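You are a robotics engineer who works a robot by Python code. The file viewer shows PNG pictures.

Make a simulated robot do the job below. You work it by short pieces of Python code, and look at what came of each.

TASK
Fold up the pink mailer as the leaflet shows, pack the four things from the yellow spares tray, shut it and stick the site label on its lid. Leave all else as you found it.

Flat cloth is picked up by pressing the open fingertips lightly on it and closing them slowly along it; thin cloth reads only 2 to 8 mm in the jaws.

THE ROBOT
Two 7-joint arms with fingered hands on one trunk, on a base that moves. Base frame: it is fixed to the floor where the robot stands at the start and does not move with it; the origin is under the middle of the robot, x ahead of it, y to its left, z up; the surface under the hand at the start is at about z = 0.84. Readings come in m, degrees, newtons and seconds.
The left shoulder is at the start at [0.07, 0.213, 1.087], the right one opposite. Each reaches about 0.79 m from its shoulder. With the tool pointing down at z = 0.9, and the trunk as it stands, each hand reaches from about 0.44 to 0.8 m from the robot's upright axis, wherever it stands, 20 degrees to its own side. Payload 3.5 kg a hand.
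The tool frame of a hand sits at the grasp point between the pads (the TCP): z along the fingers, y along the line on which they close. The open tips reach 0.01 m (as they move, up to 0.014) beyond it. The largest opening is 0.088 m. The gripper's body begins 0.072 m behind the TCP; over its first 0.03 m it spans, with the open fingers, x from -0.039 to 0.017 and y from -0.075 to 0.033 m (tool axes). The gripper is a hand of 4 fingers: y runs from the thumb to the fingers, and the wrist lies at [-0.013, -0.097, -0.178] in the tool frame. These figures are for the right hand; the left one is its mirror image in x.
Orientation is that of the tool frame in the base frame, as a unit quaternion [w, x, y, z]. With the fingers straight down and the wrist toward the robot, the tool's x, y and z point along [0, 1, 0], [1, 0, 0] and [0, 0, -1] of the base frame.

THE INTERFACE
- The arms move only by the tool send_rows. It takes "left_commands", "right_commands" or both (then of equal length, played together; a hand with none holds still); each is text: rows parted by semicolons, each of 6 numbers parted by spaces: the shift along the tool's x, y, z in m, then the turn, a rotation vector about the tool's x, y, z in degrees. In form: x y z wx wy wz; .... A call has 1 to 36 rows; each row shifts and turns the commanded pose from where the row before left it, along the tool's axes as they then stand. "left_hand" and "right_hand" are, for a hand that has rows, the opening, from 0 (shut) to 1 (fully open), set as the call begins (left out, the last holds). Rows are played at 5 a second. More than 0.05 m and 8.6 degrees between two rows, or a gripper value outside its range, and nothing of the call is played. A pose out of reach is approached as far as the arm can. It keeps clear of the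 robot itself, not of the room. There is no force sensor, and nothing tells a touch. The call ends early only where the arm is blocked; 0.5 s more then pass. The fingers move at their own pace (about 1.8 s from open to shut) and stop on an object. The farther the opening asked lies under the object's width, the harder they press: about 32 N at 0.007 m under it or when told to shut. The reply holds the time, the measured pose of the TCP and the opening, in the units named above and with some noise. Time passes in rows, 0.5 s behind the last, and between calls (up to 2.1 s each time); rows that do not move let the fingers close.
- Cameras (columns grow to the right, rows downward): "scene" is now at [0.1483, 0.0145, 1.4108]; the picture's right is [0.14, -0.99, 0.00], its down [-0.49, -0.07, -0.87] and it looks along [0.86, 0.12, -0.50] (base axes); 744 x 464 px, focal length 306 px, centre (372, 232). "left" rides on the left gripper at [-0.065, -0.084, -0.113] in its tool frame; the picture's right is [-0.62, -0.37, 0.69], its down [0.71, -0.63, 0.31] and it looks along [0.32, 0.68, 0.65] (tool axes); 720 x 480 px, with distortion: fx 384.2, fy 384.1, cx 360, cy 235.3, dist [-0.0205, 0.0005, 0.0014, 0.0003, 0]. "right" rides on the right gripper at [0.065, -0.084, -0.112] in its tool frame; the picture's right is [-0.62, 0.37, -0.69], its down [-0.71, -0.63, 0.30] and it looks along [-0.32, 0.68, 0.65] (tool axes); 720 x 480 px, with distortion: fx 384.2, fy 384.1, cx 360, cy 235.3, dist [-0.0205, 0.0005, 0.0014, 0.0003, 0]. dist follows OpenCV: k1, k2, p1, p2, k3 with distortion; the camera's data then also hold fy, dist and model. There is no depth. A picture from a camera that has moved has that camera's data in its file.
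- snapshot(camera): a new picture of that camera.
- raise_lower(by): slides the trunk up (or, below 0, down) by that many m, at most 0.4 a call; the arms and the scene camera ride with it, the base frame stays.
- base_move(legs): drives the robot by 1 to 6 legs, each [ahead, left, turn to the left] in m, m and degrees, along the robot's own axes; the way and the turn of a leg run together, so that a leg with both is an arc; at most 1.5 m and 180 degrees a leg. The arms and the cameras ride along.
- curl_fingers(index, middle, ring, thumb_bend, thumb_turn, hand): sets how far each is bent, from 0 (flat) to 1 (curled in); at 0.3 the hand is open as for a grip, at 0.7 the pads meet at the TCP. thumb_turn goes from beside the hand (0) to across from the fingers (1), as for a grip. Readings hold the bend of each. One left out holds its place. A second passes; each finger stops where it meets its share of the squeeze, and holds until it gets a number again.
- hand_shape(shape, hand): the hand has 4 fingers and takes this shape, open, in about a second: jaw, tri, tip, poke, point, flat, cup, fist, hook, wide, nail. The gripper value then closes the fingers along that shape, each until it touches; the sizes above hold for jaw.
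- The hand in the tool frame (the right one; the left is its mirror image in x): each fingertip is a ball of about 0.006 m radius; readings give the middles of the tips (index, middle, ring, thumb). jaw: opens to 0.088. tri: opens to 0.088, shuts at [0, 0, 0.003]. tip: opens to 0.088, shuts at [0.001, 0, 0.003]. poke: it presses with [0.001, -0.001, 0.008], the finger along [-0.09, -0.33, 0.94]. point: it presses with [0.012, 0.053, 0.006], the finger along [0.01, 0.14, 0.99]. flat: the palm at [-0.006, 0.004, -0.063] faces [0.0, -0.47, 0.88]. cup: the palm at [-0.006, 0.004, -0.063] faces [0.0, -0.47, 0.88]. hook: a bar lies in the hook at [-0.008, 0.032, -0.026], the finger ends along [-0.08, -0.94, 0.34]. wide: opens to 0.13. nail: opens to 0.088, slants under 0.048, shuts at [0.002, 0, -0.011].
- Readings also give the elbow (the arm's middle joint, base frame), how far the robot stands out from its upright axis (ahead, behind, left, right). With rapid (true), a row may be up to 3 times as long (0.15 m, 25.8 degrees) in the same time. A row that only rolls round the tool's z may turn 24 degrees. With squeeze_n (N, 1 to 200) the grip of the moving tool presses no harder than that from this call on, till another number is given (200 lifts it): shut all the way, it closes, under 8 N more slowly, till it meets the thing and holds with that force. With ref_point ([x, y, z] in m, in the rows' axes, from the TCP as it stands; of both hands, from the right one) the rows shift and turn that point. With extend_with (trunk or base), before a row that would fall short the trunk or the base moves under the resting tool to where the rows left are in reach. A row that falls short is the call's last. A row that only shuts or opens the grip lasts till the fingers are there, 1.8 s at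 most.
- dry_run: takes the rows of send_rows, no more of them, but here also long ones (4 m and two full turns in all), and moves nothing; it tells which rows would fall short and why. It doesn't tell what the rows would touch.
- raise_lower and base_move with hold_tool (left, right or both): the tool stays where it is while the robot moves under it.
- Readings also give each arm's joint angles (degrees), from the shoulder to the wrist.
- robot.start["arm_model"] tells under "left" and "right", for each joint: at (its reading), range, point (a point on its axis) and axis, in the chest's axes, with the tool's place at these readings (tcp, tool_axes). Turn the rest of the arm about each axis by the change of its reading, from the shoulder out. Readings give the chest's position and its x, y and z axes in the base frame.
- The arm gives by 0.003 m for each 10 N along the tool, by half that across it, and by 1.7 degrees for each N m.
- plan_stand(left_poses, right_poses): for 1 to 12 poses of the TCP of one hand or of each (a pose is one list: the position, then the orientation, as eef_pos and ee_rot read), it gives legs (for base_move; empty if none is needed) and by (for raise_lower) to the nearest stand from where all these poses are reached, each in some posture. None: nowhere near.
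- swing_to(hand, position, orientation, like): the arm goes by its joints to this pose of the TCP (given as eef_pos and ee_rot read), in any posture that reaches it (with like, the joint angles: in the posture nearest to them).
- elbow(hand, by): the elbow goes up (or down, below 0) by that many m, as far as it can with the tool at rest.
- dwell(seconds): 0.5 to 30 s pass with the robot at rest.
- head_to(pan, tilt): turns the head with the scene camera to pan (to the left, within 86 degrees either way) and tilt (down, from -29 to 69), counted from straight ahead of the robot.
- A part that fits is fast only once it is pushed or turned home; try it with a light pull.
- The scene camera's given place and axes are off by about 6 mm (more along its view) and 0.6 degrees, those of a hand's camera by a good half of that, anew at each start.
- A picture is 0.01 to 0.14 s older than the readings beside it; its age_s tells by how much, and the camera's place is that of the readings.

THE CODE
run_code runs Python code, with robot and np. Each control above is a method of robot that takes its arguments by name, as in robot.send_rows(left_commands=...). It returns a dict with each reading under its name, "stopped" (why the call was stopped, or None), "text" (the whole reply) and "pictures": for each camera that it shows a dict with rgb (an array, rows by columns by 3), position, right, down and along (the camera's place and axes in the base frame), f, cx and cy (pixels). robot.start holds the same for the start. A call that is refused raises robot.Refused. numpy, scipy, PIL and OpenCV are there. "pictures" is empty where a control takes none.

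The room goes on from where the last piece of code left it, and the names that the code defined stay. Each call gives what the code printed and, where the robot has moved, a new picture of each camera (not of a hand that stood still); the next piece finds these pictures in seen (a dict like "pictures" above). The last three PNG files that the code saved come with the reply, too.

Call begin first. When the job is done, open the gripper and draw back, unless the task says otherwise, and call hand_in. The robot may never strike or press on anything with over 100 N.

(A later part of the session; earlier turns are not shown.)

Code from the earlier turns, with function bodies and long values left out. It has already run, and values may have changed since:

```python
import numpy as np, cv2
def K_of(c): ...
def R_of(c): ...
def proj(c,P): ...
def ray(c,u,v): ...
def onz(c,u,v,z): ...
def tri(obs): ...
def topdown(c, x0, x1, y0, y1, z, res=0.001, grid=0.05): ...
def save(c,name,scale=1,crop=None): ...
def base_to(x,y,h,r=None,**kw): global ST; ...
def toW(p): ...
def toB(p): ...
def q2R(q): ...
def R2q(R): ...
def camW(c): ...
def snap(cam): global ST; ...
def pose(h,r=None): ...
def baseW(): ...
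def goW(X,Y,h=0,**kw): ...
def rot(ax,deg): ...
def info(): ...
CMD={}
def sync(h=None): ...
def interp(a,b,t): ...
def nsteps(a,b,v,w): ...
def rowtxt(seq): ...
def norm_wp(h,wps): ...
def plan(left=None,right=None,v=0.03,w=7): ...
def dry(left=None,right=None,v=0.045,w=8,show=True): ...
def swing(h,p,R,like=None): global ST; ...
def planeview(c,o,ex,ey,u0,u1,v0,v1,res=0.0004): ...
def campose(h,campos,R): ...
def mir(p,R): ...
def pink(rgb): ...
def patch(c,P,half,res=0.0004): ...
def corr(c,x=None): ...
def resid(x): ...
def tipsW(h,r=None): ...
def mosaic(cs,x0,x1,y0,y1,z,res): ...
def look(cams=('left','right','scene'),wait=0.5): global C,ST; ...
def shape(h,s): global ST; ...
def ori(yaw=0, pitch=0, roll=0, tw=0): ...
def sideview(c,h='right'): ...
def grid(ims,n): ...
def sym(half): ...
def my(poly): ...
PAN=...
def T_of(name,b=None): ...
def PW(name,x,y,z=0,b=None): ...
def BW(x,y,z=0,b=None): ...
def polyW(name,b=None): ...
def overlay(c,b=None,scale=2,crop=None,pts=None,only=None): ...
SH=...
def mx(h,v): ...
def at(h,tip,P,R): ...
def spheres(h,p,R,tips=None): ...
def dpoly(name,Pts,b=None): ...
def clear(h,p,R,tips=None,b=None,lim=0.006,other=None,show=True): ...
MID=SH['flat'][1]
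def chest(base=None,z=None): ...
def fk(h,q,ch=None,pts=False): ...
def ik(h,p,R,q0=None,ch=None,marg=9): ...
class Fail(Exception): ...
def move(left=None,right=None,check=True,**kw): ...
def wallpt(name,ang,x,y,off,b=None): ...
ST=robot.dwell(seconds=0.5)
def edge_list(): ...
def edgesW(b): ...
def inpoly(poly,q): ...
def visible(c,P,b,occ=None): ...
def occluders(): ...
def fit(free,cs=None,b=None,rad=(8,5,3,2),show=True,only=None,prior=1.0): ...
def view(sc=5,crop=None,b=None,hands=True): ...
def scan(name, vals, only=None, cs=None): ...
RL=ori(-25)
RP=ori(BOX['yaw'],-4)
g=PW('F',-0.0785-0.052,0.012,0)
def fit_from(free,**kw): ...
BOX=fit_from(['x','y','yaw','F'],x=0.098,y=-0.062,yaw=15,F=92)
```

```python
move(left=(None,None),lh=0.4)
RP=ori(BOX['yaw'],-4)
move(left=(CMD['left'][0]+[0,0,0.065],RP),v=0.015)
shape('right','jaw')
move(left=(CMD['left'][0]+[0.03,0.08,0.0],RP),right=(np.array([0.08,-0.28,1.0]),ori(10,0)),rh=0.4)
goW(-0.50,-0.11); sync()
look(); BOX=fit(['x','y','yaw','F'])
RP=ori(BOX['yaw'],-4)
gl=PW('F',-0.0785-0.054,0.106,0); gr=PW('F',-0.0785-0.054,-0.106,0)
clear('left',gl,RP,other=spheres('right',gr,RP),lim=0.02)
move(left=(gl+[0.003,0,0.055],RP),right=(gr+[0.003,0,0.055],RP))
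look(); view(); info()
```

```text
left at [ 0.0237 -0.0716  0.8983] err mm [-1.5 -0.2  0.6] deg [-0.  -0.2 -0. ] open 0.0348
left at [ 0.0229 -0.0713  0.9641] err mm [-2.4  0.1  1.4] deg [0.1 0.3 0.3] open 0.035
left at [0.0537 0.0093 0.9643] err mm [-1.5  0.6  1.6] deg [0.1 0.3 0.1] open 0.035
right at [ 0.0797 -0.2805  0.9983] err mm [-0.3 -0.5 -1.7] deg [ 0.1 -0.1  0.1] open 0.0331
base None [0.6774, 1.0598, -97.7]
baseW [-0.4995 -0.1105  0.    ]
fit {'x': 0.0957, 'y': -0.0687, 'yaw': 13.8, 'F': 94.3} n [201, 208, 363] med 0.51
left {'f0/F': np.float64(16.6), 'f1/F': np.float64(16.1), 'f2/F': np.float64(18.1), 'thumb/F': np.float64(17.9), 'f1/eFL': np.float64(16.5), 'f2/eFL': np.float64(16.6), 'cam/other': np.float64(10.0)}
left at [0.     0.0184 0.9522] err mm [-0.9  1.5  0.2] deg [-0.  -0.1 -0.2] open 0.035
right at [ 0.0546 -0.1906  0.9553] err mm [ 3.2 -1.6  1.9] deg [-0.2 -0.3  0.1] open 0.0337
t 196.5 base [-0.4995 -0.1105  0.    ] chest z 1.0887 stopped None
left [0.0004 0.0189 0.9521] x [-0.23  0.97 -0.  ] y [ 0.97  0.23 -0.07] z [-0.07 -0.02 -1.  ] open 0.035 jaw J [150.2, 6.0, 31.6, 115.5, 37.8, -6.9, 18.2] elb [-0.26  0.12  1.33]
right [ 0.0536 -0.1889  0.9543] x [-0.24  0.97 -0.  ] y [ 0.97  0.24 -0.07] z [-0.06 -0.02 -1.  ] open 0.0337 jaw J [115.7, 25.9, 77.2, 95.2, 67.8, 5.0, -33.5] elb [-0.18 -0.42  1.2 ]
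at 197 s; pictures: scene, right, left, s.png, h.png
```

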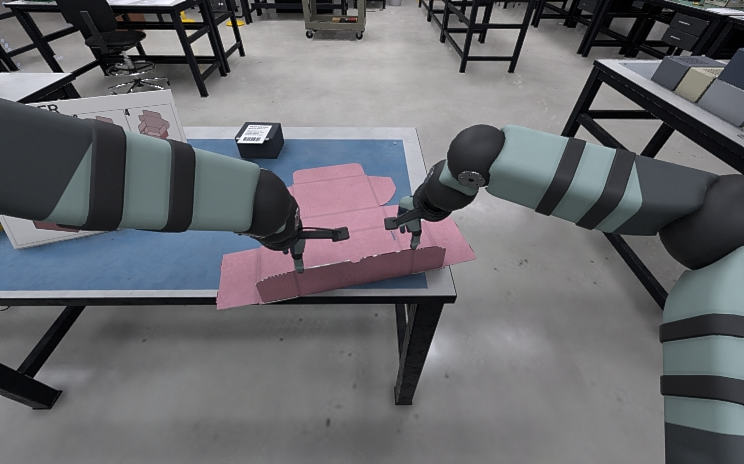

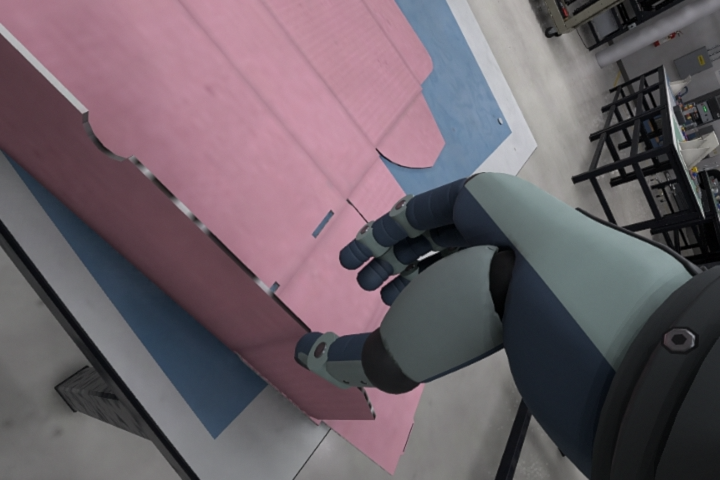

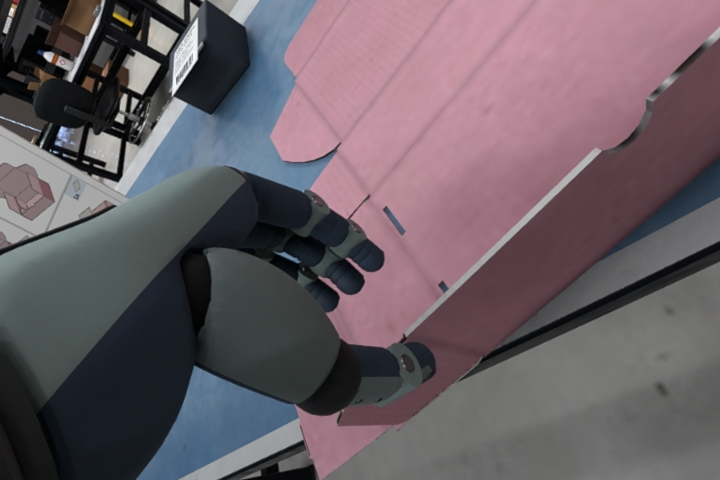

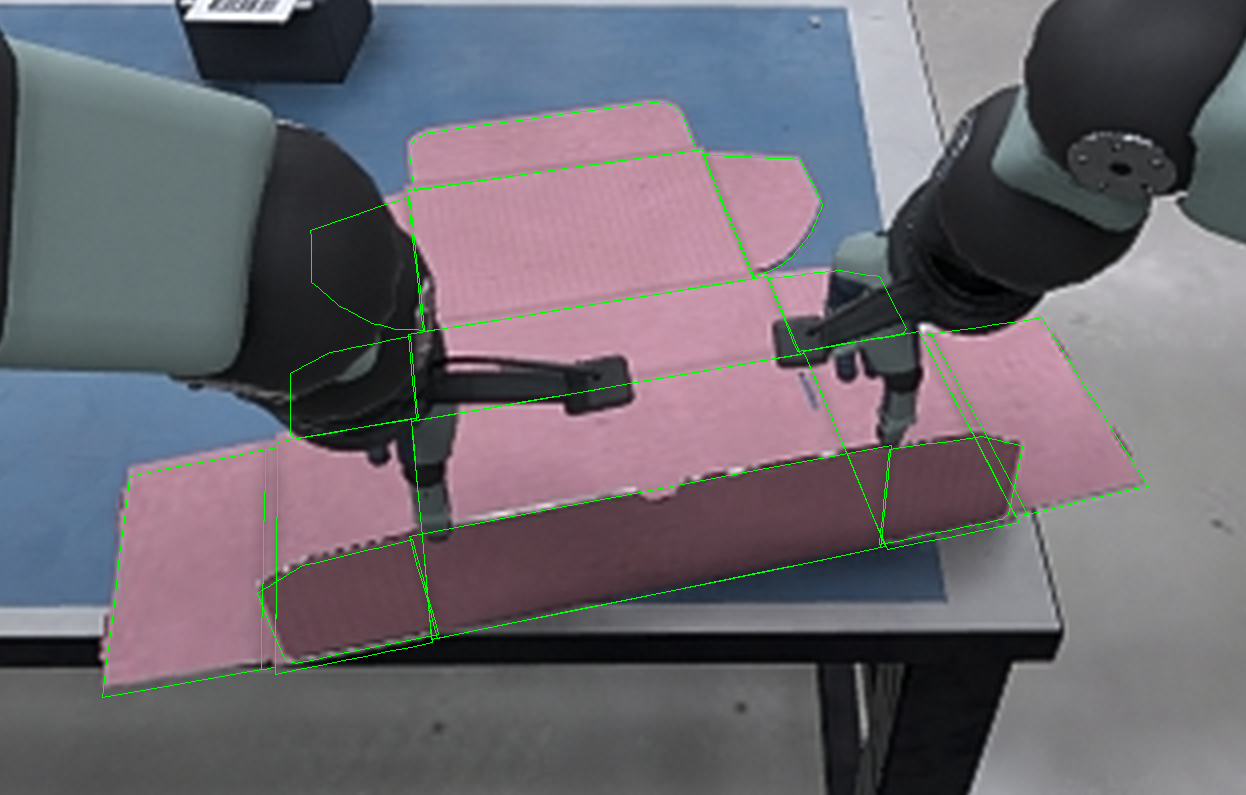

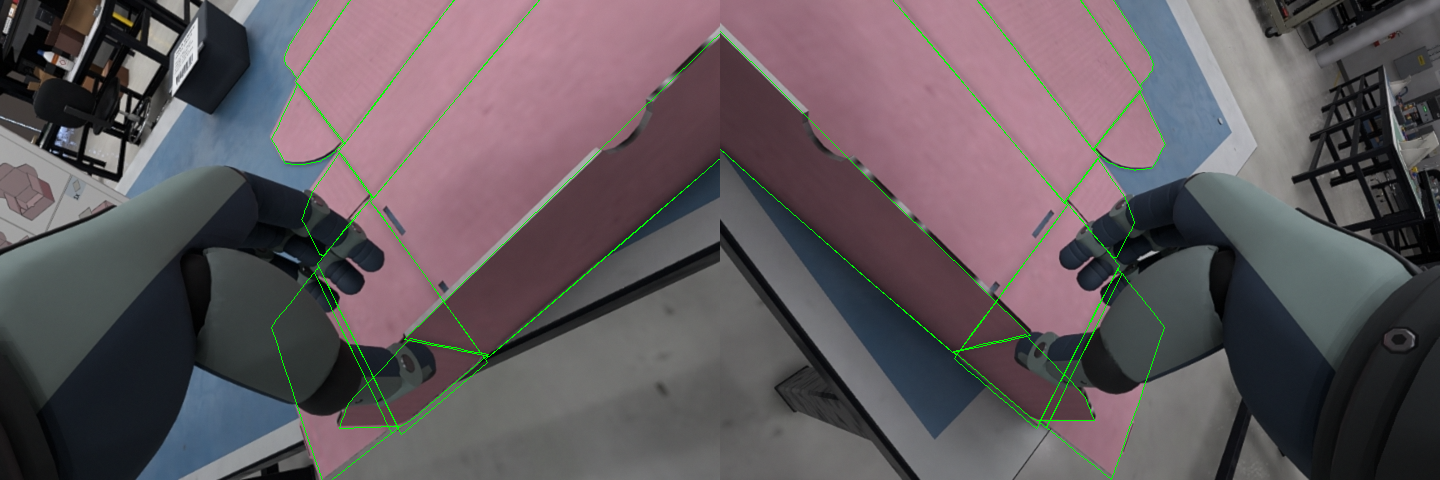

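```python
def grips(b,dz=0):
    R=ori(b['yaw'],-4); return [(PW('F',-0.0785-0.054,y,0,b)+[0,0,dz],R) for y in(0.092,-0.092)]
a,b_=grips(BOX,0.04); move(left=a,right=b_,v=0.015)
a,b_=grips(BOX); move(left=a,right=b_,v=0.012)
move(left=(None,None),right=(None,None),lh=0,rh=0,squeeze_n=12)
tg={**BOX,'x':0.054,'y':-0.135,'yaw':-1}
L_=[];R_=[]
for t in np.linspace(0.1,1,10):
    bb={k:BOX[k]+(tg[k]-BOX[k])*t for k in BOX}; a,b_=grips(bb,0.002); L_.append(a);R_.append(b_)
move(left=L_,right=R_,v=0.007)
look(); BOX=fit_from(['x','y','yaw','F'],**{k:tg[k] for k in('x','y','yaw')}); view(hands=False); info()
```

```text
left at [0.0022 0.0033 0.9373] err mm [0.9 0.  0.2] deg [-0.1 -0.1 -0.2] open 0.035
right at [ 0.0476 -0.1756  0.9391] err mm [ 2.5 -0.2  0.8] deg [-0.2 -0.3  0.1] open 0.0337
left at [0.0019 0.0035 0.8969] err mm [ 0.6  0.2 -0.2] deg [-0.1 -0.1 -0.2] open 0.035
right at [ 0.0454 -0.1738  0.898 ] err mm [ 0.3  1.6 -0.3] deg [-0.2 -0.3  0.1] open 0.0337
left at [0.0019 0.0035 0.8972] err mm [0.5 0.2 0.1] deg [-0.   0.  -0.2] open 0.0002
right at [ 0.045  -0.1737  0.898 ] err mm [-0.1  1.7 -0.3] deg [-0.1 -0.2  0.1] open 0.0
left at [-0.0205 -0.0409  0.8979] err mm [-1.6  0.4 -1.2] deg [ 0.   0.4 -0. ] open 0.0002
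right at [-0.0211 -0.224   0.8999] err mm [ 1.1  1.3 -0.4] deg [ 0.2 -0.1  0.1] open 0.0
fit {'x': 0.0558, 'y': -0.1342, 'yaw': -1.1, 'F': 90.6} n [188, 188, 241] med 0.78
t 206.8 base [-0.4995 -0.1106  0.    ] chest z 1.0884 stopped None
left [-0.0204 -0.041   0.8979] x [ 0.02  1.   -0.  ] y [ 1.   -0.02 -0.08] z [-0.08 -0.   -1.  ] open 0.0002 jaw J [143.5, 1.0, 34.6, 118.1, 31.9, 3.1, 13.8] elb [-0.23  0.09  1.31]
right [-0.0211 -0.224   0.9   ] x [0.02 1.   0.  ] y [ 1.   -0.02 -0.07] z [-0.07  0.   -1.  ] open 0.0 jaw J [120.1, 29.6, 67.0, 119.8, 70.1, 14.3, -1.0] elb [-0.19 -0.44  1.22]
at 207 s; pictures: scene, right, left, s.png
```

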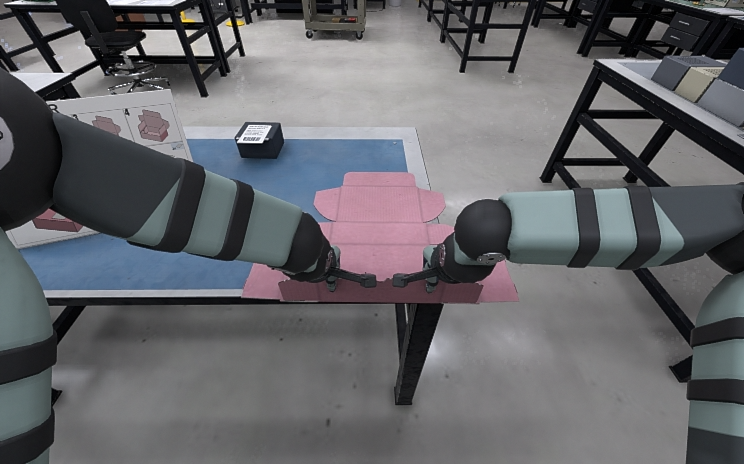

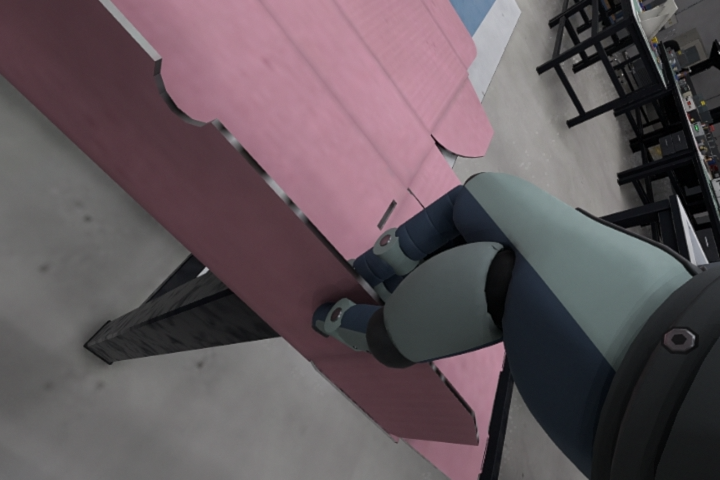

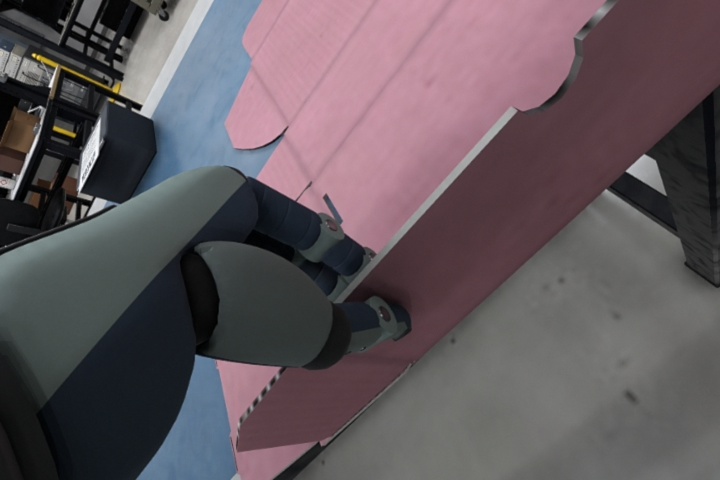

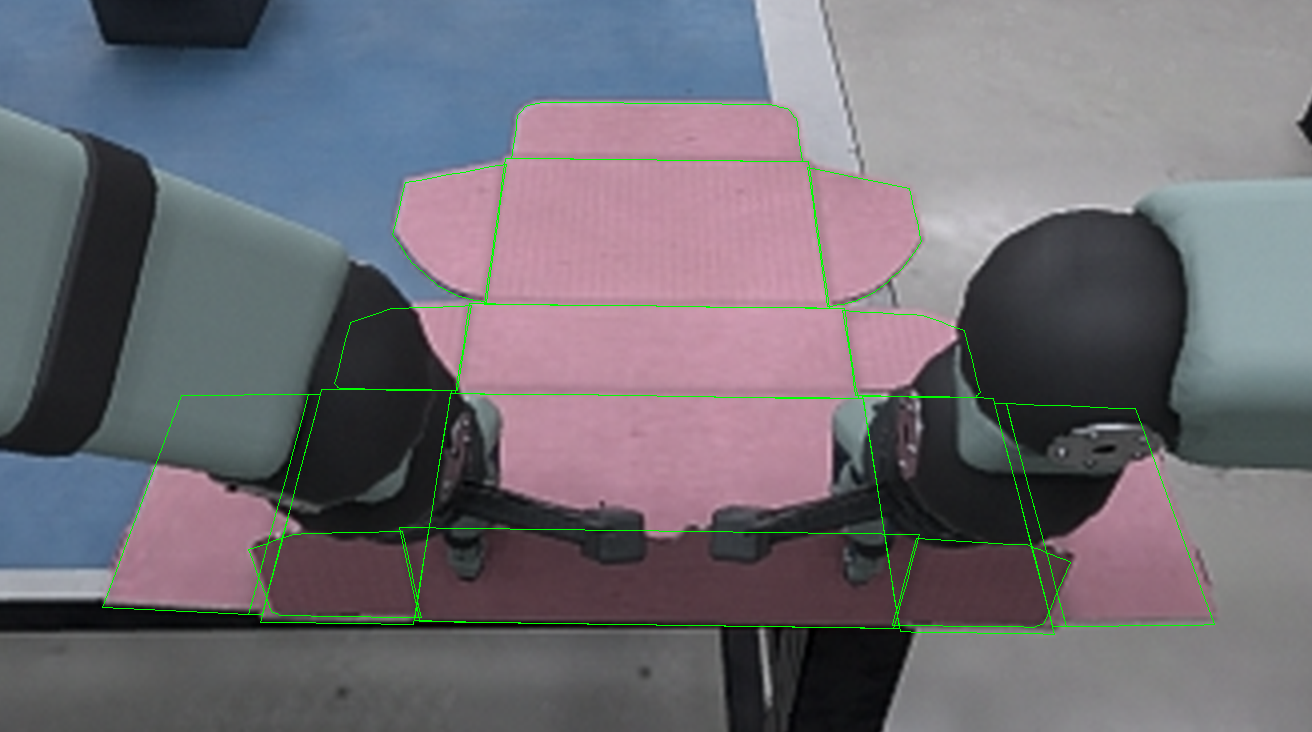

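```python
move(left=(None,None),right=(None,None),lh=0.4,rh=0.4)
move(left=(CMD['left'][0]+[0.004,0,0.07],None),right=(CMD['right'][0]+[0.004,0,0.07],None),v=0.015)
move(left=(np.array([0.0,0.05,1.0]),ori(-20)),right=(np.array([0.03,-0.38,1.0]),ori(30,10)))
look(); BOX=fit(['x','y','yaw','F']); view(hands=False)
def dpoly(name,Pts,b=None):
    p,R=T_of(name,b); q=(Pts-p)@R; P=np.array(PAN[name][3]); Q=np.roll(P,-1,0); e=Q-P
    t=np.clip(((q[:,None,:2]-P)*e).sum(-1)/(e*e).sum(-1),0,1); d2=np.linalg.norm(q[:,None,:2]-P-t[...,None]*e,axis=2).min(1)
    d2[inpoly(PAN[name][3],q)]=0
    return np.hypot(d2,q[:,2])
def minclear(h,p,R,tips,bs,skip=(),skiptip=('base','table')):
    S=spheres(h,p,R,tips); Pts=np.array([s[1] for s in S]); rr=np.array([s[2] for s in S]); nm=np.array([s[0] for s in S]); best=(1,None)
    tipm=np.isin(nm,['f0','f1','f2','thumb'])
    for b in bs:
        for n in PAN:
            if n in skip: continue
            d=dpoly(n,Pts,b)-rr-0.0015
            if n in skiptip: d=np.where(tipm,1,d)
            i=d.argmin()
            if d[i]<best[0]: best=(d[i],(str(nm[i]),n))
    return best
res=[]
bs=[{**BOX,'B':a} for a in(110,130)]
for sh,tip in(('shut',(-0.005,0,0.002)),('poke',SH['poke'][0]),('point',SH['point'][0]),('flat',MID)):
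  for yaw in(-20,-40,-60,-80):
    for pit in(-15,0,15):
      for roll in(0,15,30):
        for x in(-0.03,-0.015,0,0.015):
            R=rot('y',-roll)@ori(yaw,pit); p,_=at('left',tip,BW(x,-0.04,0.007),R)
            d,w=minclear('left',p,R,SH[sh],bs); res.append((round(float(d),4),sh,yaw,pit,roll,x,w))
for x in(-0.03,-0.015,0,0.015):
    for r in sorted([r for r in res if r[5]==x],reverse=True)[:6]: print(r)
```

```text
left at [-0.0202 -0.0404  0.8983] err mm [-1.3  1.  -0.8] deg [0.  0.4 0.2] open 0.036
right at [-0.021  -0.2244  0.9003] err mm [ 1.1  0.9 -0. ] deg [-0.1 -0.1 -0. ] open 0.0353
left at [-0.0147 -0.0402  0.9689] err mm [ 0.2  1.1 -0.2] deg [0.  0.4 0.2] open 0.0359
right at [-0.0175 -0.2254  0.9698] err mm [ 0.7 -0.  -0.5] deg [ 0.  -0.1 -0. ] open 0.0349
left at [0.0022 0.0506 0.9973] err mm [ 2.2  0.6 -2.7] deg [ 0.1  0.1 -0.1] open 0.0359
right at [ 0.0313 -0.3809  0.9993] err mm [ 1.3 -0.9 -0.7] deg [-0.   0.2 -0.1] open 0.0349
fit {'x': 0.0544, 'y': -0.1351, 'yaw': -1.4, 'F': 88.8} n [236, 238, 484] med 0.53
(-0.0037, 'poke', -40, 15, 0, -0.03, ('thumb', 'F'))
(-0.0064, 'flat', -20, 15, 15, -0.03, ('f1', 'F'))
(-0.007, 'flat', -20, 0, 30, -0.03, ('f1', 'F'))
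(-0.0071, 'shut', -40, 15, 0, -0.03, ('thumb', 'F'))
(-0.0073, 'flat', -60, -15, 30, -0.03, ('f0', 'F'))
(-0.0074, 'shut', -60, 0, 15, -0.03, ('thumb', 'F'))
(-0.0005, 'shut', -40, -15, 30, -0.015, ('thumb', 'F'))
(-0.0009, 'shut', -20, -15, 30, -0.015, ('palm', 'lid'))
(-0.0009, 'poke', -60, -15, 30, -0.015, ('wrist', 'lid'))
(-0.0014, 'shut', -20, 15, 0, -0.015, ('palm', 'lid'))
(-0.0014, 'shut', -20, 0, 15, -0.015, ('palm', 'lid'))
(-0.0026, 'poke', -20, 15, 0, -0.015, ('palm', 'lid'))
(-0.0036, 'point', -60, -15, 30, 0, ('thumb', 'F'))
(-0.006, 'point', -20, 0, 0, 0, ('thumb', 'F'))
(-0.0062, 'point', -20, -15, 15, 0, ('thumb', 'F'))
(-0.0072, 'shut', -60, -15, 30, 0, ('wrist', 'lid'))
(-0.0085, 'shut', -40, 0, 15, 0, ('palm', 'lid'))
(-0.0086, 'flat', -20, 0, 15, 0, ('palm', 'F'))
(-0.0044, 'point', -40, -15, 30, 0.015, ('palm', 'F'))
(-0.0082, 'point', -40, 0, 15, 0.015, ('wrist', 'F'))
(-0.0084, 'shut', -80, 15, 30, 0.015, ('cam', 'F'))
(-0.0086, 'point', -60, -15, 30, 0.015, ('wrist', 'lid'))
(-0.0091, 'poke', -60, 0, 30, 0.015, ('palm', 'lid'))
(-0.0095, 'shut', -60, 0, 30, 0.015, ('wrist', 'F'))
at 213 s; pictures: scene, right, left, s.png
```

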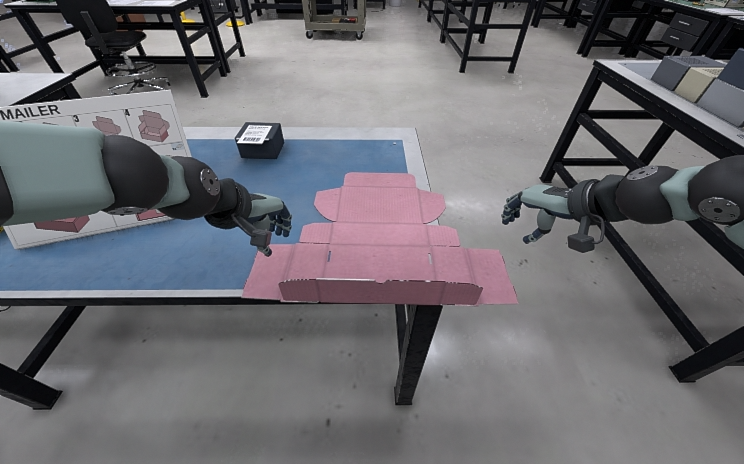

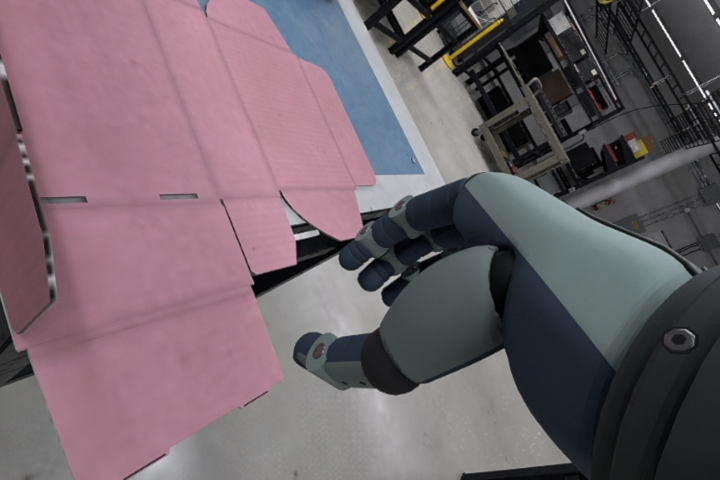

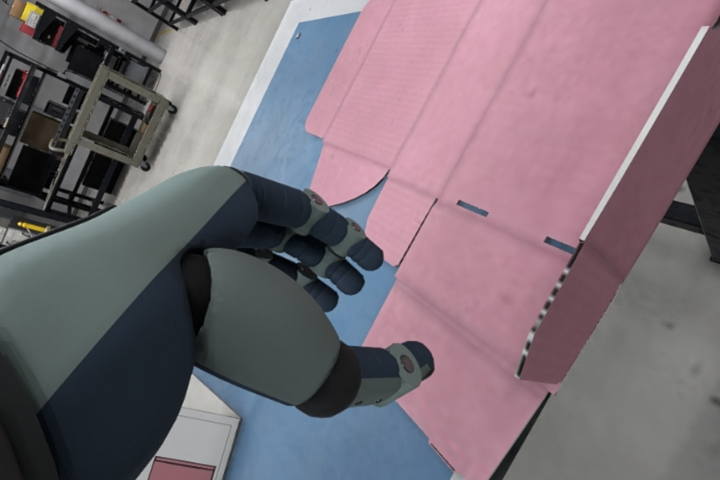

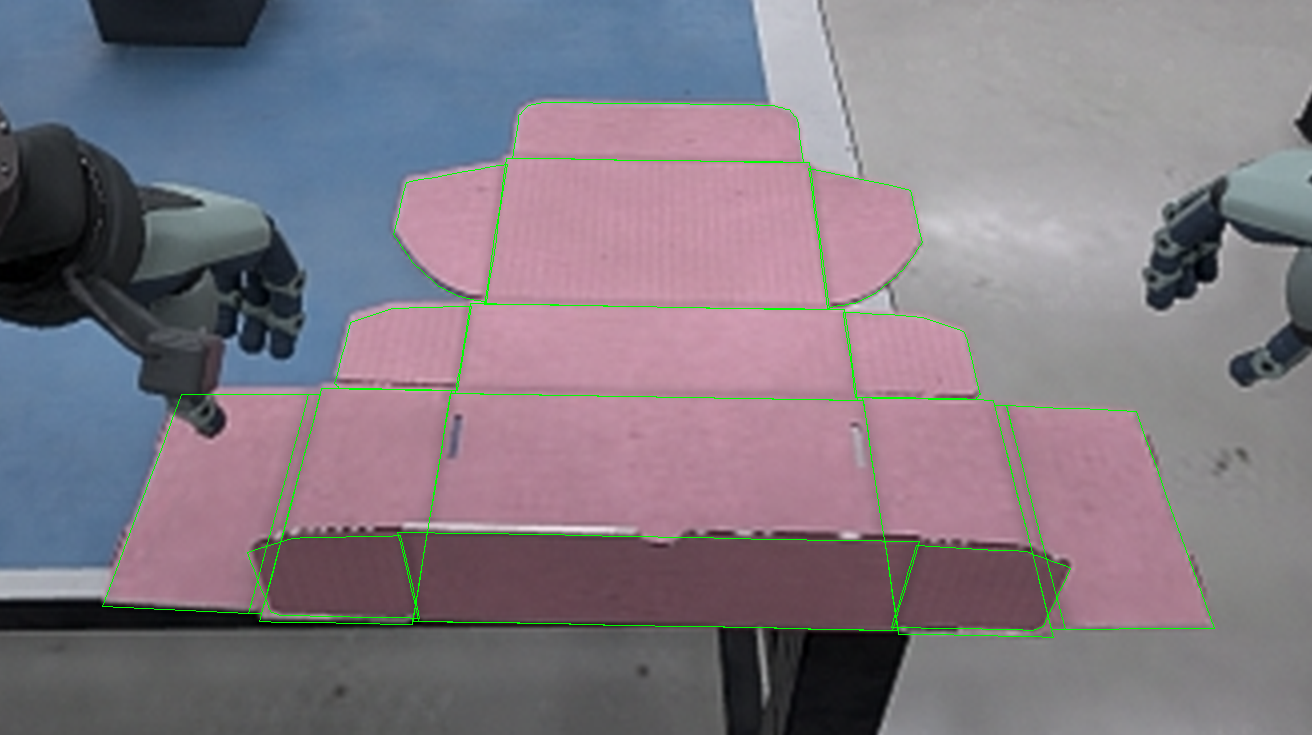

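```python
TIPC=(-0.005,0,0.002); IDX=SH['flat'][0]
def hold_pose(x,y,yaw=-20,pit=0,h='left',dz=0.0): 
    R=ori(yaw,pit); return at(h,TIPC,BW(x,y,0.007+dz),R)
def seq_ik(h,wps,ch,q0):
    q=q0;out=[]
    for p,R in wps:
        q,e=ik(h,p,R,q,ch); out.append((q.round(),round(e,1)))
    return out
RW_=[at('right',MID,BW(0.25,-0.172,-0.018),ori(65,37)),at('right',MID,BW(0.2,-0.10,0.03),ori(70,37)),at('right',IDX,wallpt('B',60,0.0785+0.07,-0.1,-0.008),ori(80,37)),at('right',IDX,wallpt('B',128,0.0785+0.06,-0.1,-0.008),ori(85,33))]
for bx,by,z in[(-0.37,-0.28,1.087),(-0.37,-0.28,1.0),(-0.40,-0.33,1.0),(-0.35,-0.33,1.05)]:
    ch=chest((bx,by,0),z); print(bx,by,z)
    for o in seq_ik('left',[hold_pose(0.03,-0.05,-45),hold_pose(-0.015,-0.05,-20,15)],ch,[140,0,20,100,20,0,0]): print('  L',o)
    for o in seq_ik('right',RW_,ch,[90,40,60,60,0,0,-70]): print('  R',o)
```

```text
-0.37 -0.28 1.087
  L (array([138.,  15.,  17., 125.,  -4.,  10., -47.]), np.float64(0.0))
  L (array([ 73.,  41., 106., 135.,  80.,  49., -29.]), np.float64(35.9))
  R (array([ 72.,  28.,  62.,  50., -25., -37., -90.]), np.float64(0.0))
  R (array([ 82.,  30.,  59.,  72., -20., -25., -93.]), np.float64(0.0))
  R (array([ 88.,  34.,  56.,  82., -18., -31., -96.]), np.float64(0.0))
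  R (array([  95.,   39.,   50.,   98.,  -14.,  -26., -101.]), np.float64(0.0))
-0.37 -0.28 1.0
  L (array([153.,  18.,  19., 126.,   1.,  -3., -41.]), np.float64(0.0))
  L (array([106.,  39.,  95., 135.,  80.,  23., -15.]), np.float64(44.4))
  R (array([ 86.,  35.,  59.,  67., -19., -31., -88.]), np.float64(0.0))
  R (array([ 95.,  35.,  59.,  82., -14., -23., -88.]), np.float64(0.0))
  R (array([100.,  38.,  58.,  90., -12., -30., -90.]), np.float64(0.0))
  R (array([107.,  43.,  54., 105.,  -7., -26., -93.]), np.float64(0.0))
-0.4 -0.33 1.0
  L (array([152.,  22.,  12., 119.,  -3., -10., -49.]), np.float64(0.0))
  L (array([ 86.,  54., 116., 135.,  80.,  25., -36.]), np.float64(27.8))
  R (array([ 83.,  24.,  62.,  54., -18., -33., -85.]), np.float64(0.0))
  R (array([ 92.,  24.,  61.,  70., -13., -24., -85.]), np.float64(0.0))
  R (array([ 97.,  27.,  60.,  78., -13., -30., -86.]), np.float64(0.0))
  R (array([103.,  33.,  57.,  95.,  -9., -25., -89.]), np.float64(0.0))
-0.35 -0.33 1.05
  L (array([149.,  25.,  11., 131.,  -2.,   4., -54.]), np.float64(0.0))
  L (array([137., -19., -31., 135., -64.,  24., -34.]), np.float64(66.5))
  R (array([ 81.,  30.,  58.,  67., -22., -24., -91.]), np.float64(0.0))
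  R (array([ 88.,  28.,  58.,  82., -17., -15., -91.]), np.float64(0.0))
  R (array([ 94.,  31.,  57.,  90., -15., -21., -93.]), np.float64(0.0))
  R (array([ 99.,  35.,  53., 105., -11., -17., -97.]), np.float64(0.0))
at 213 s; pictures: none, as the robot has not moved
```

```python
c=C['scene']; print('bench feet',onz(c,547,180,0),onz(c,680,378,0),'top corner',onz(c,596,60,0.84))
goW(-0.39,-0.29); ST=robot.raise_lower(by=-0.04); sync()
ST=robot.head_to(pan=15,tilt=50)
hp=hold_pose(0.025,-0.055,-45)
move(left=(hp[0]+[0,0,0.10],hp[1]),lh=0.15)
move(left=(hp[0]+[0,0,0.012],hp[1]),v=0.02)
move(left=(hp[0]+[0,0,-0.005],hp[1]),v=0.005)
shape('right','flat'); ST=robot.curl_fingers(hand='right',index=0,middle=0,ring=0,thumb_bend=0.8,thumb_turn=0.8); print(ST['right_fingertips'])
look(); BOX=fit(['x','y','yaw','F']); view(hands=False); info()
```

```text
bench feet [ 1.5941 -1.4898  0.    ] [ 0.1254 -1.4745  0.    ] top corner [ 1.6049 -1.4315  0.84  ]
base None [0.4916, 0.9749, -97.8]
baseW [-0.3905 -0.2833 -0.1   ]
left at [ 0.0738 -0.1945  0.9517] err mm [-0.7 -0.3 -1.7] deg [ 0.1  0.1 -0.3] open 0.0145
left at [ 0.0741 -0.1928  0.8646] err mm [-0.4  1.4 -0.8] deg [ 0.1  0.1 -0.1] open 0.015
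left at [ 0.0733 -0.1954  0.8525] err mm [-1.1 -1.3  4.1] deg [-0.1 -0.1 -0. ] open 0.0144
[[0.011, 0.0812, -0.021], [-0.0091, 0.0892, -0.0156], [-0.0277, 0.0822, -0.0196], [0.0562, 0.0205, -0.0309]]
fit {'x': 0.0546, 'y': -0.1349, 'yaw': -1.7, 'F': 90.7} n [77, 80, 426] med 0.49
t 225.0 base [-0.3905 -0.2833 -0.1   ] chest z 1.0488 stopped None
left [ 0.0738 -0.1964  0.8525] x [ 0.71  0.71 -0.  ] y [ 0.71 -0.71  0.  ] z [ 0. -0. -1.] open 0.0122 jaw J [141.0, 22.0, 24.1, 122.1, 5.5, 3.1, -47.4] elb [-0.12  0.03  1.25]
right [ 0.1405 -0.5605  0.9584] x [-0.5   0.87  0.  ] y [0.86 0.49 0.17] z [ 0.15  0.09 -0.98] open 0.0649 fingers J [132.1, 66.9, 61.7, 107.0, 48.9, -8.3, -73.4] elb [-0.21 -0.76  1.13]
at 225 s; pictures: scene, right, left, s.png
```

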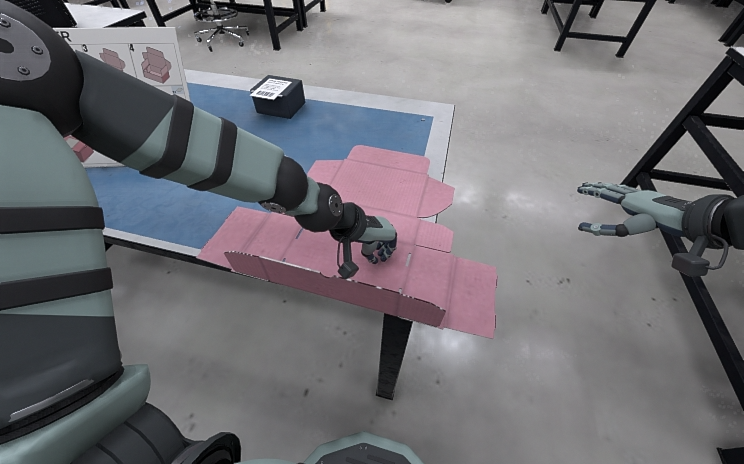

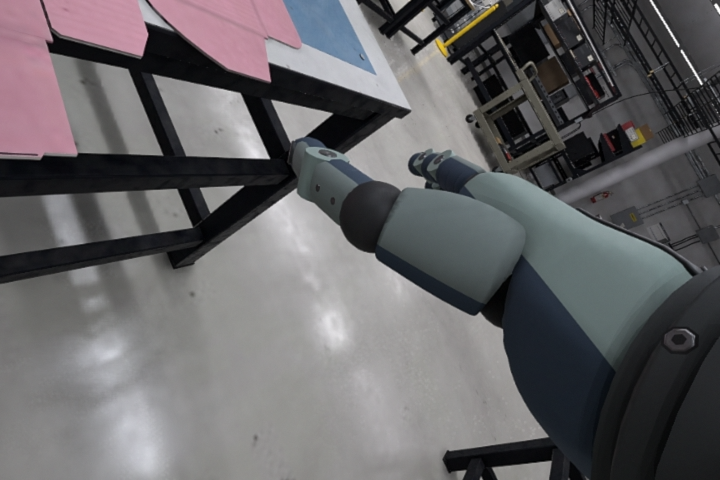

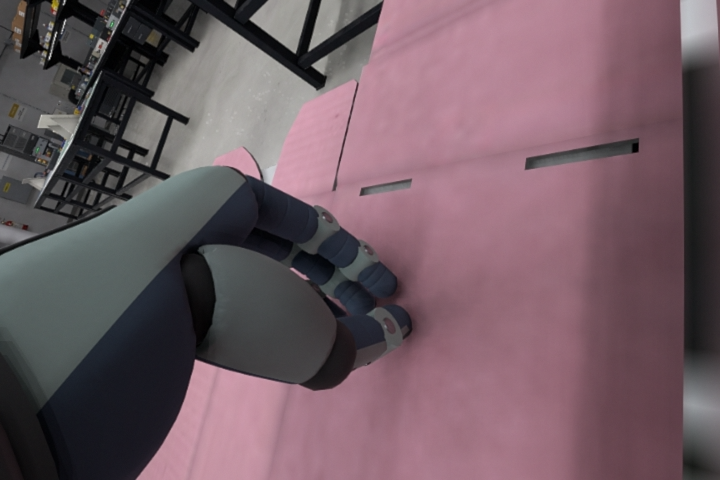

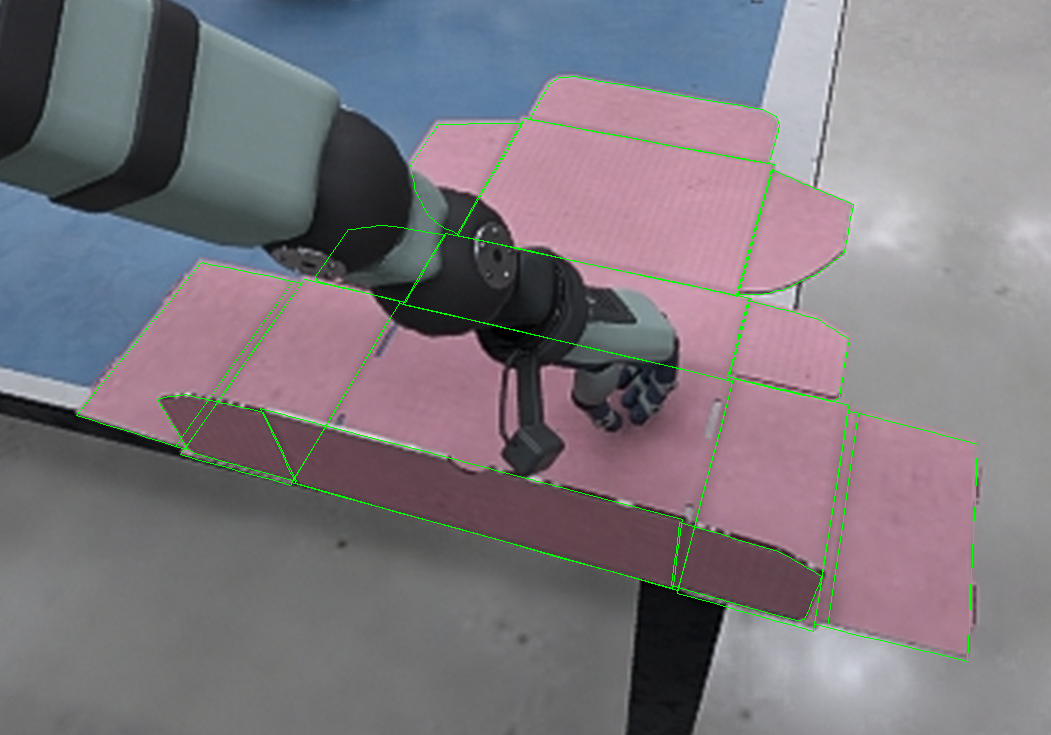

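```python
ST=robot.curl_fingers(hand='right',thumb_bend=0.85,thumb_turn=1.0); print(ST['right_fingertips'])
def clr(h,wp,b,lim=0.008,other=True):
    o=clear(h,*wp,b=b,lim=lim,show=False,other=spheres('left' if h=='right' else 'right',*pose('left' if h=='right' else 'right')) if other else None)
    return {'%s/%s'%k:round(float(v)*1000) for k,v in o.items()}
path=[(0,at('right',MID,BW(0.25,-0.23,0.02),ori(68,30))),(0,at('right',MID,BW(0.25,-0.21,-0.018),ori(68,32))),(0,at('right',MID,BW(0.25,-0.168,-0.016),ori(68,32))),
 (8,at('right',MID,BW(0.249,-0.166,0.016),ori(68,30))),(14,at('right',MID,wallpt('B',14,0.243,-0.15,-0.009),ori(70,26))),
 (20,at('right',MID,wallpt('B',20,0.235,-0.12,-0.011),ori(72,26))),(26,at('right',MID,wallpt('B',26,0.22,-0.095,-0.012),ori(74,28)))]
for a,wp in path: print(a,clr('right',wp,{**BOX,'B':a}))
dry(right=[w for a,w in path])
```

```text
[[0.011, 0.0812, -0.021], [-0.0091, 0.0892, -0.0156], [-0.0277, 0.0822, -0.0196], [0.0469, 0.019, -0.0248]]
0 {}
0 {}
0 {'f0/lR': 3, 'f1/lR': 8}
8 {'f0/lR': -6, 'f1/lR': -2, 'f2/lR': 3}
14 {'f0/lR': -6, 'f1/lR': -7, 'f2/lR': -3}
20 {'thumb/eBR': 4, 'f0/lid': 5, 'f1/lid': 8, 'f0/lR': -6, 'f1/lR': -8, 'f2/lR': -7}
26 {'thumb/eBR': -3, 'f0/lid': -6, 'f1/lid': 0, 'palm/lR': -8, 'f0/lR': -4, 'f1/lR': -8, 'f2/lR': -9}
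every row is in reach
right fingertips at the last pose, as now bent (base frame): [[0.45, 0.342, 0.893], [0.451, 0.321, 0.893], [0.436, 0.307, 0.893], [0.413, 0.399, 0.868]]
at 226 s; pictures: scene, right
```

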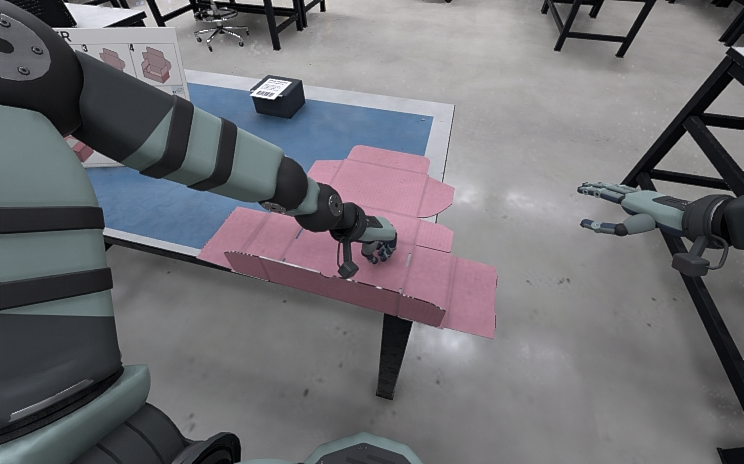

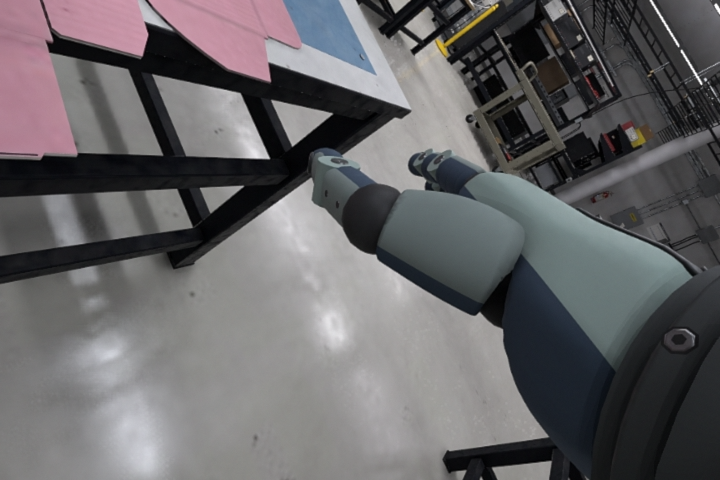

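```python
ST=robot.dwell(seconds=1.0); print(ST['right_fingertips'],ST['right_bend'])
ST=robot.curl_fingers(hand='right',thumb_bend=1.0,thumb_turn=1.0); ST=robot.dwell(seconds=1.0); print(ST['right_fingertips'],ST['right_bend'])
```

```text
[[0.011, 0.0812, -0.021], [-0.0091, 0.0892, -0.0156], [-0.0277, 0.0822, -0.0196], [0.0469, 0.019, -0.0248]] [0.0, 0.0, 0.0, 0.85, 0.31]
[[0.011, 0.0812, -0.021], [-0.0091, 0.0892, -0.0156], [-0.0277, 0.0822, -0.0196], [0.03, 0.033, -0.0382]] [0.0, 0.0, 0.0, 1.0, 0.09]
at 229 s; pictures: scene, right
```

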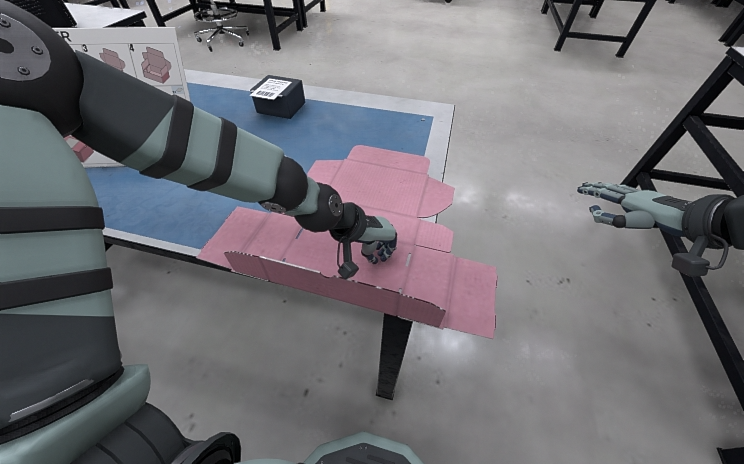

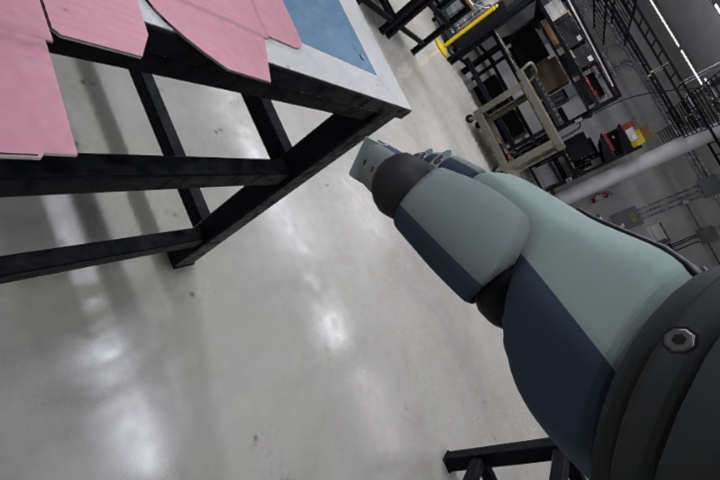

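```python
shape('right','point'); ST=robot.dwell(seconds=0.5)
ST=robot.curl_fingers(hand='right',index=0,middle=0,ring=0); ST=robot.dwell(seconds=1.0); print(ST['right_fingertips'],ST['right_bend'])
```

```text
[[0.009, 0.0814, -0.0224], [-0.0093, 0.004, -0.0219], [-0.0223, -0.0023, -0.0271], [0.0154, 0.026, -0.023]] [0.0, 0.8, 0.82, 0.99, 0.87]
at 233 s; pictures: scene
```

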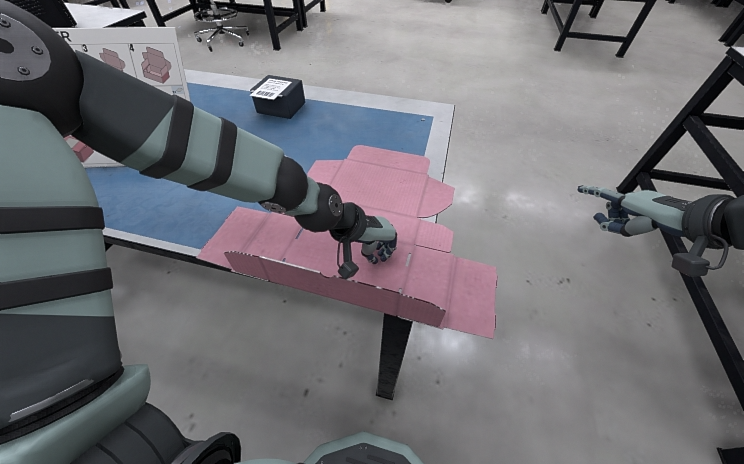

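```python
def curl(h,**k):
    global ST; ST=robot.curl_fingers(hand=h,**k); ST=robot.dwell(seconds=0.7); print(ST[h+'_fingertips'],ST[h+'_bend'])
shape('right','jaw'); curl('right',index=0,middle=0,ring=0); curl('right',thumb_bend=1.0)
```

```text
[[0.0082, 0.0682, -0.0078], [-0.0095, 0.0835, -0.0112], [-0.0272, 0.081, -0.0201], [0.0002, -0.0506, 0.0008]] [0.13, 0.06, 0.01, 0.31, 0.99]
[[0.0086, 0.0773, -0.0158], [-0.0093, 0.0892, -0.015], [-0.0272, 0.081, -0.0201], [0.0072, 0.0125, -0.0033]] [0.04, 0.0, 0.01, 0.75, 0.82]
at 238 s; pictures: scene, right
```

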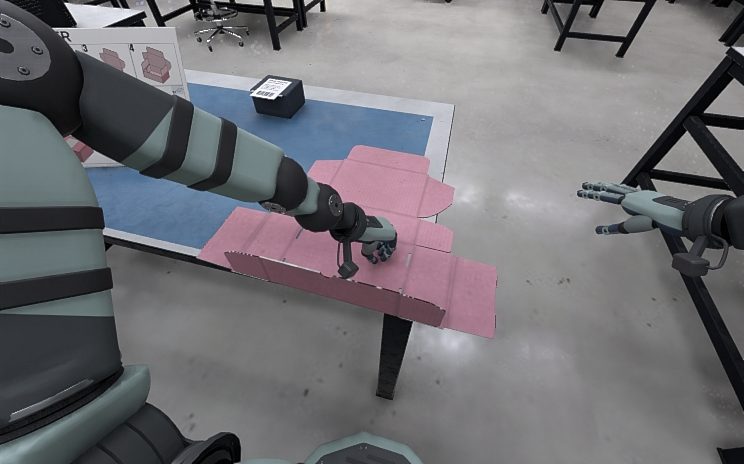

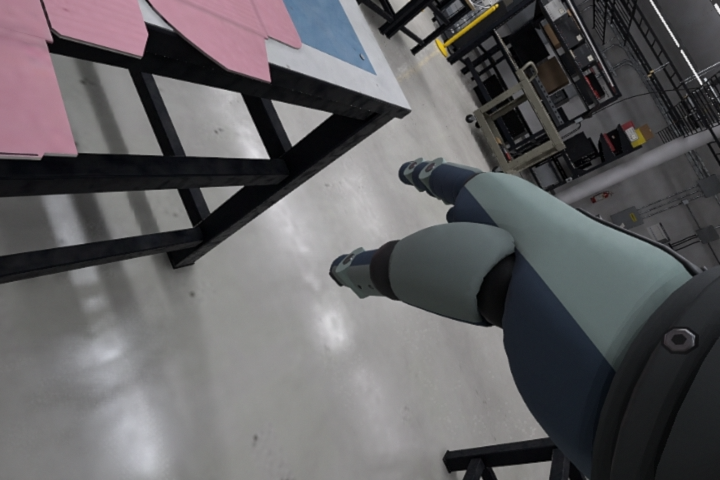

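```python
sync('right'); move(right=(None,None),squeeze_n=200)
curl('right',index=0,middle=0,ring=0,thumb_bend=1.0,thumb_turn=1.0)
```

```text
right at [ 0.1405 -0.5605  0.9585] err mm [0. 0. 0.] deg [0. 0. 0.] open 0.0398
[[0.0108, 0.0808, -0.0203], [-0.0093, 0.0892, -0.015], [-0.0272, 0.081, -0.0201], [0.0298, 0.0336, -0.0379]] [0.0, 0.0, 0.01, 1.0, 0.1]
at 240 s; pictures: scene, right
```

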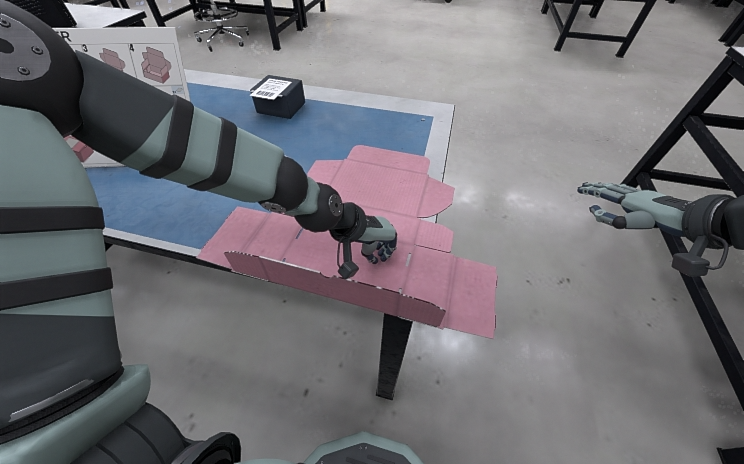

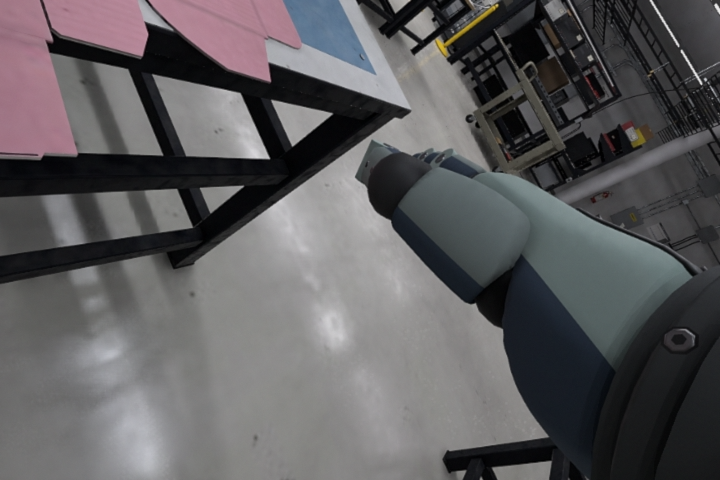

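```python
def RB(a,yaw,pit,k=0.7): return rot('z',BOX['yaw'])@rot('y',-a*k)@ori(yaw,pit)
path=[(0,at('right',MID,BW(0.25,-0.24,0.03),RB(0,70,30))),(0,at('right',MID,BW(0.25,-0.21,-0.018),RB(0,70,33))),(0,at('right',MID,BW(0.25,-0.167,-0.016),RB(0,70,33))),
 (8,at('right',MID,BW(0.249,-0.165,0.014),RB(8,70,33))),(14,at('right',MID,wallpt('B',14,0.243,-0.15,-0.010),RB(14,72,31)))]
for a,wp in path: print(a,clr('right',wp,{**BOX,'B':a}))
move(left=(None,None),right=[w for a,w in path[:2]])
move(left=(None,None),right=[w for a,w in path[2:]],v=0.007)
look(); BOX['B']=13; BOX=fit(['x','y','yaw','B','lid','lR']); view(); info()
```

```text
0 {}
0 {}
0 {'f0/lR': 4, 'f1/table': 7}
8 {'f0/lR': -3, 'f1/lR': 1, 'f2/lR': 4}
14 {'f0/lR': -6, 'f1/lR': -1, 'f2/lR': -3}
left at [ 0.0739 -0.1965  0.8525] err mm [-0.6 -2.3  4.1] deg [-0.2 -0.2 -0. ] open 0.0127
right at [ 0.2638 -0.4071  0.7643] err mm [-1.7  2.5 -0.8] deg [-0.  -0.1 -0.1] open 0.0399
left at [ 0.0739 -0.1965  0.8525] err mm [-0.6 -2.3  4.1] deg [-0.2 -0.2 -0. ] open 0.0127
right at [ 0.2708 -0.3503  0.8107] err mm [ 1.   2.3 -0.2] deg [ 0.1  0.  -0.1] open 0.0399
fit {'x': 0.0546, 'y': -0.1349, 'yaw': -1.7, 'B': 9.6, 'lid': 3.5, 'lR': 12.6} n [88, 116, 426] med 0.53
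t 247.1 base [-0.3905 -0.2833 -0.1   ] chest z 1.0495 stopped None
left [ 0.0739 -0.1965  0.8525] x [ 0.71  0.71 -0.  ] y [ 0.71 -0.71  0.  ] z [ 0. -0. -1.] open 0.0127 jaw J [141.1, 22.0, 24.1, 122.3, 5.5, 3.2, -47.4] elb [-0.13  0.03  1.25]
right [ 0.2707 -0.3503  0.8107] x [-0.93  0.34 -0.16] y [0.2  0.81 0.55] z [ 0.32  0.48 -0.82] open 0.0402 fingers J [84.3, 29.1, 67.5, 57.5, -7.5, -36.4, -102.6] elb [-0.05 -0.62  1.01]
at 247 s; pictures: scene, right, s.png, h.png
```

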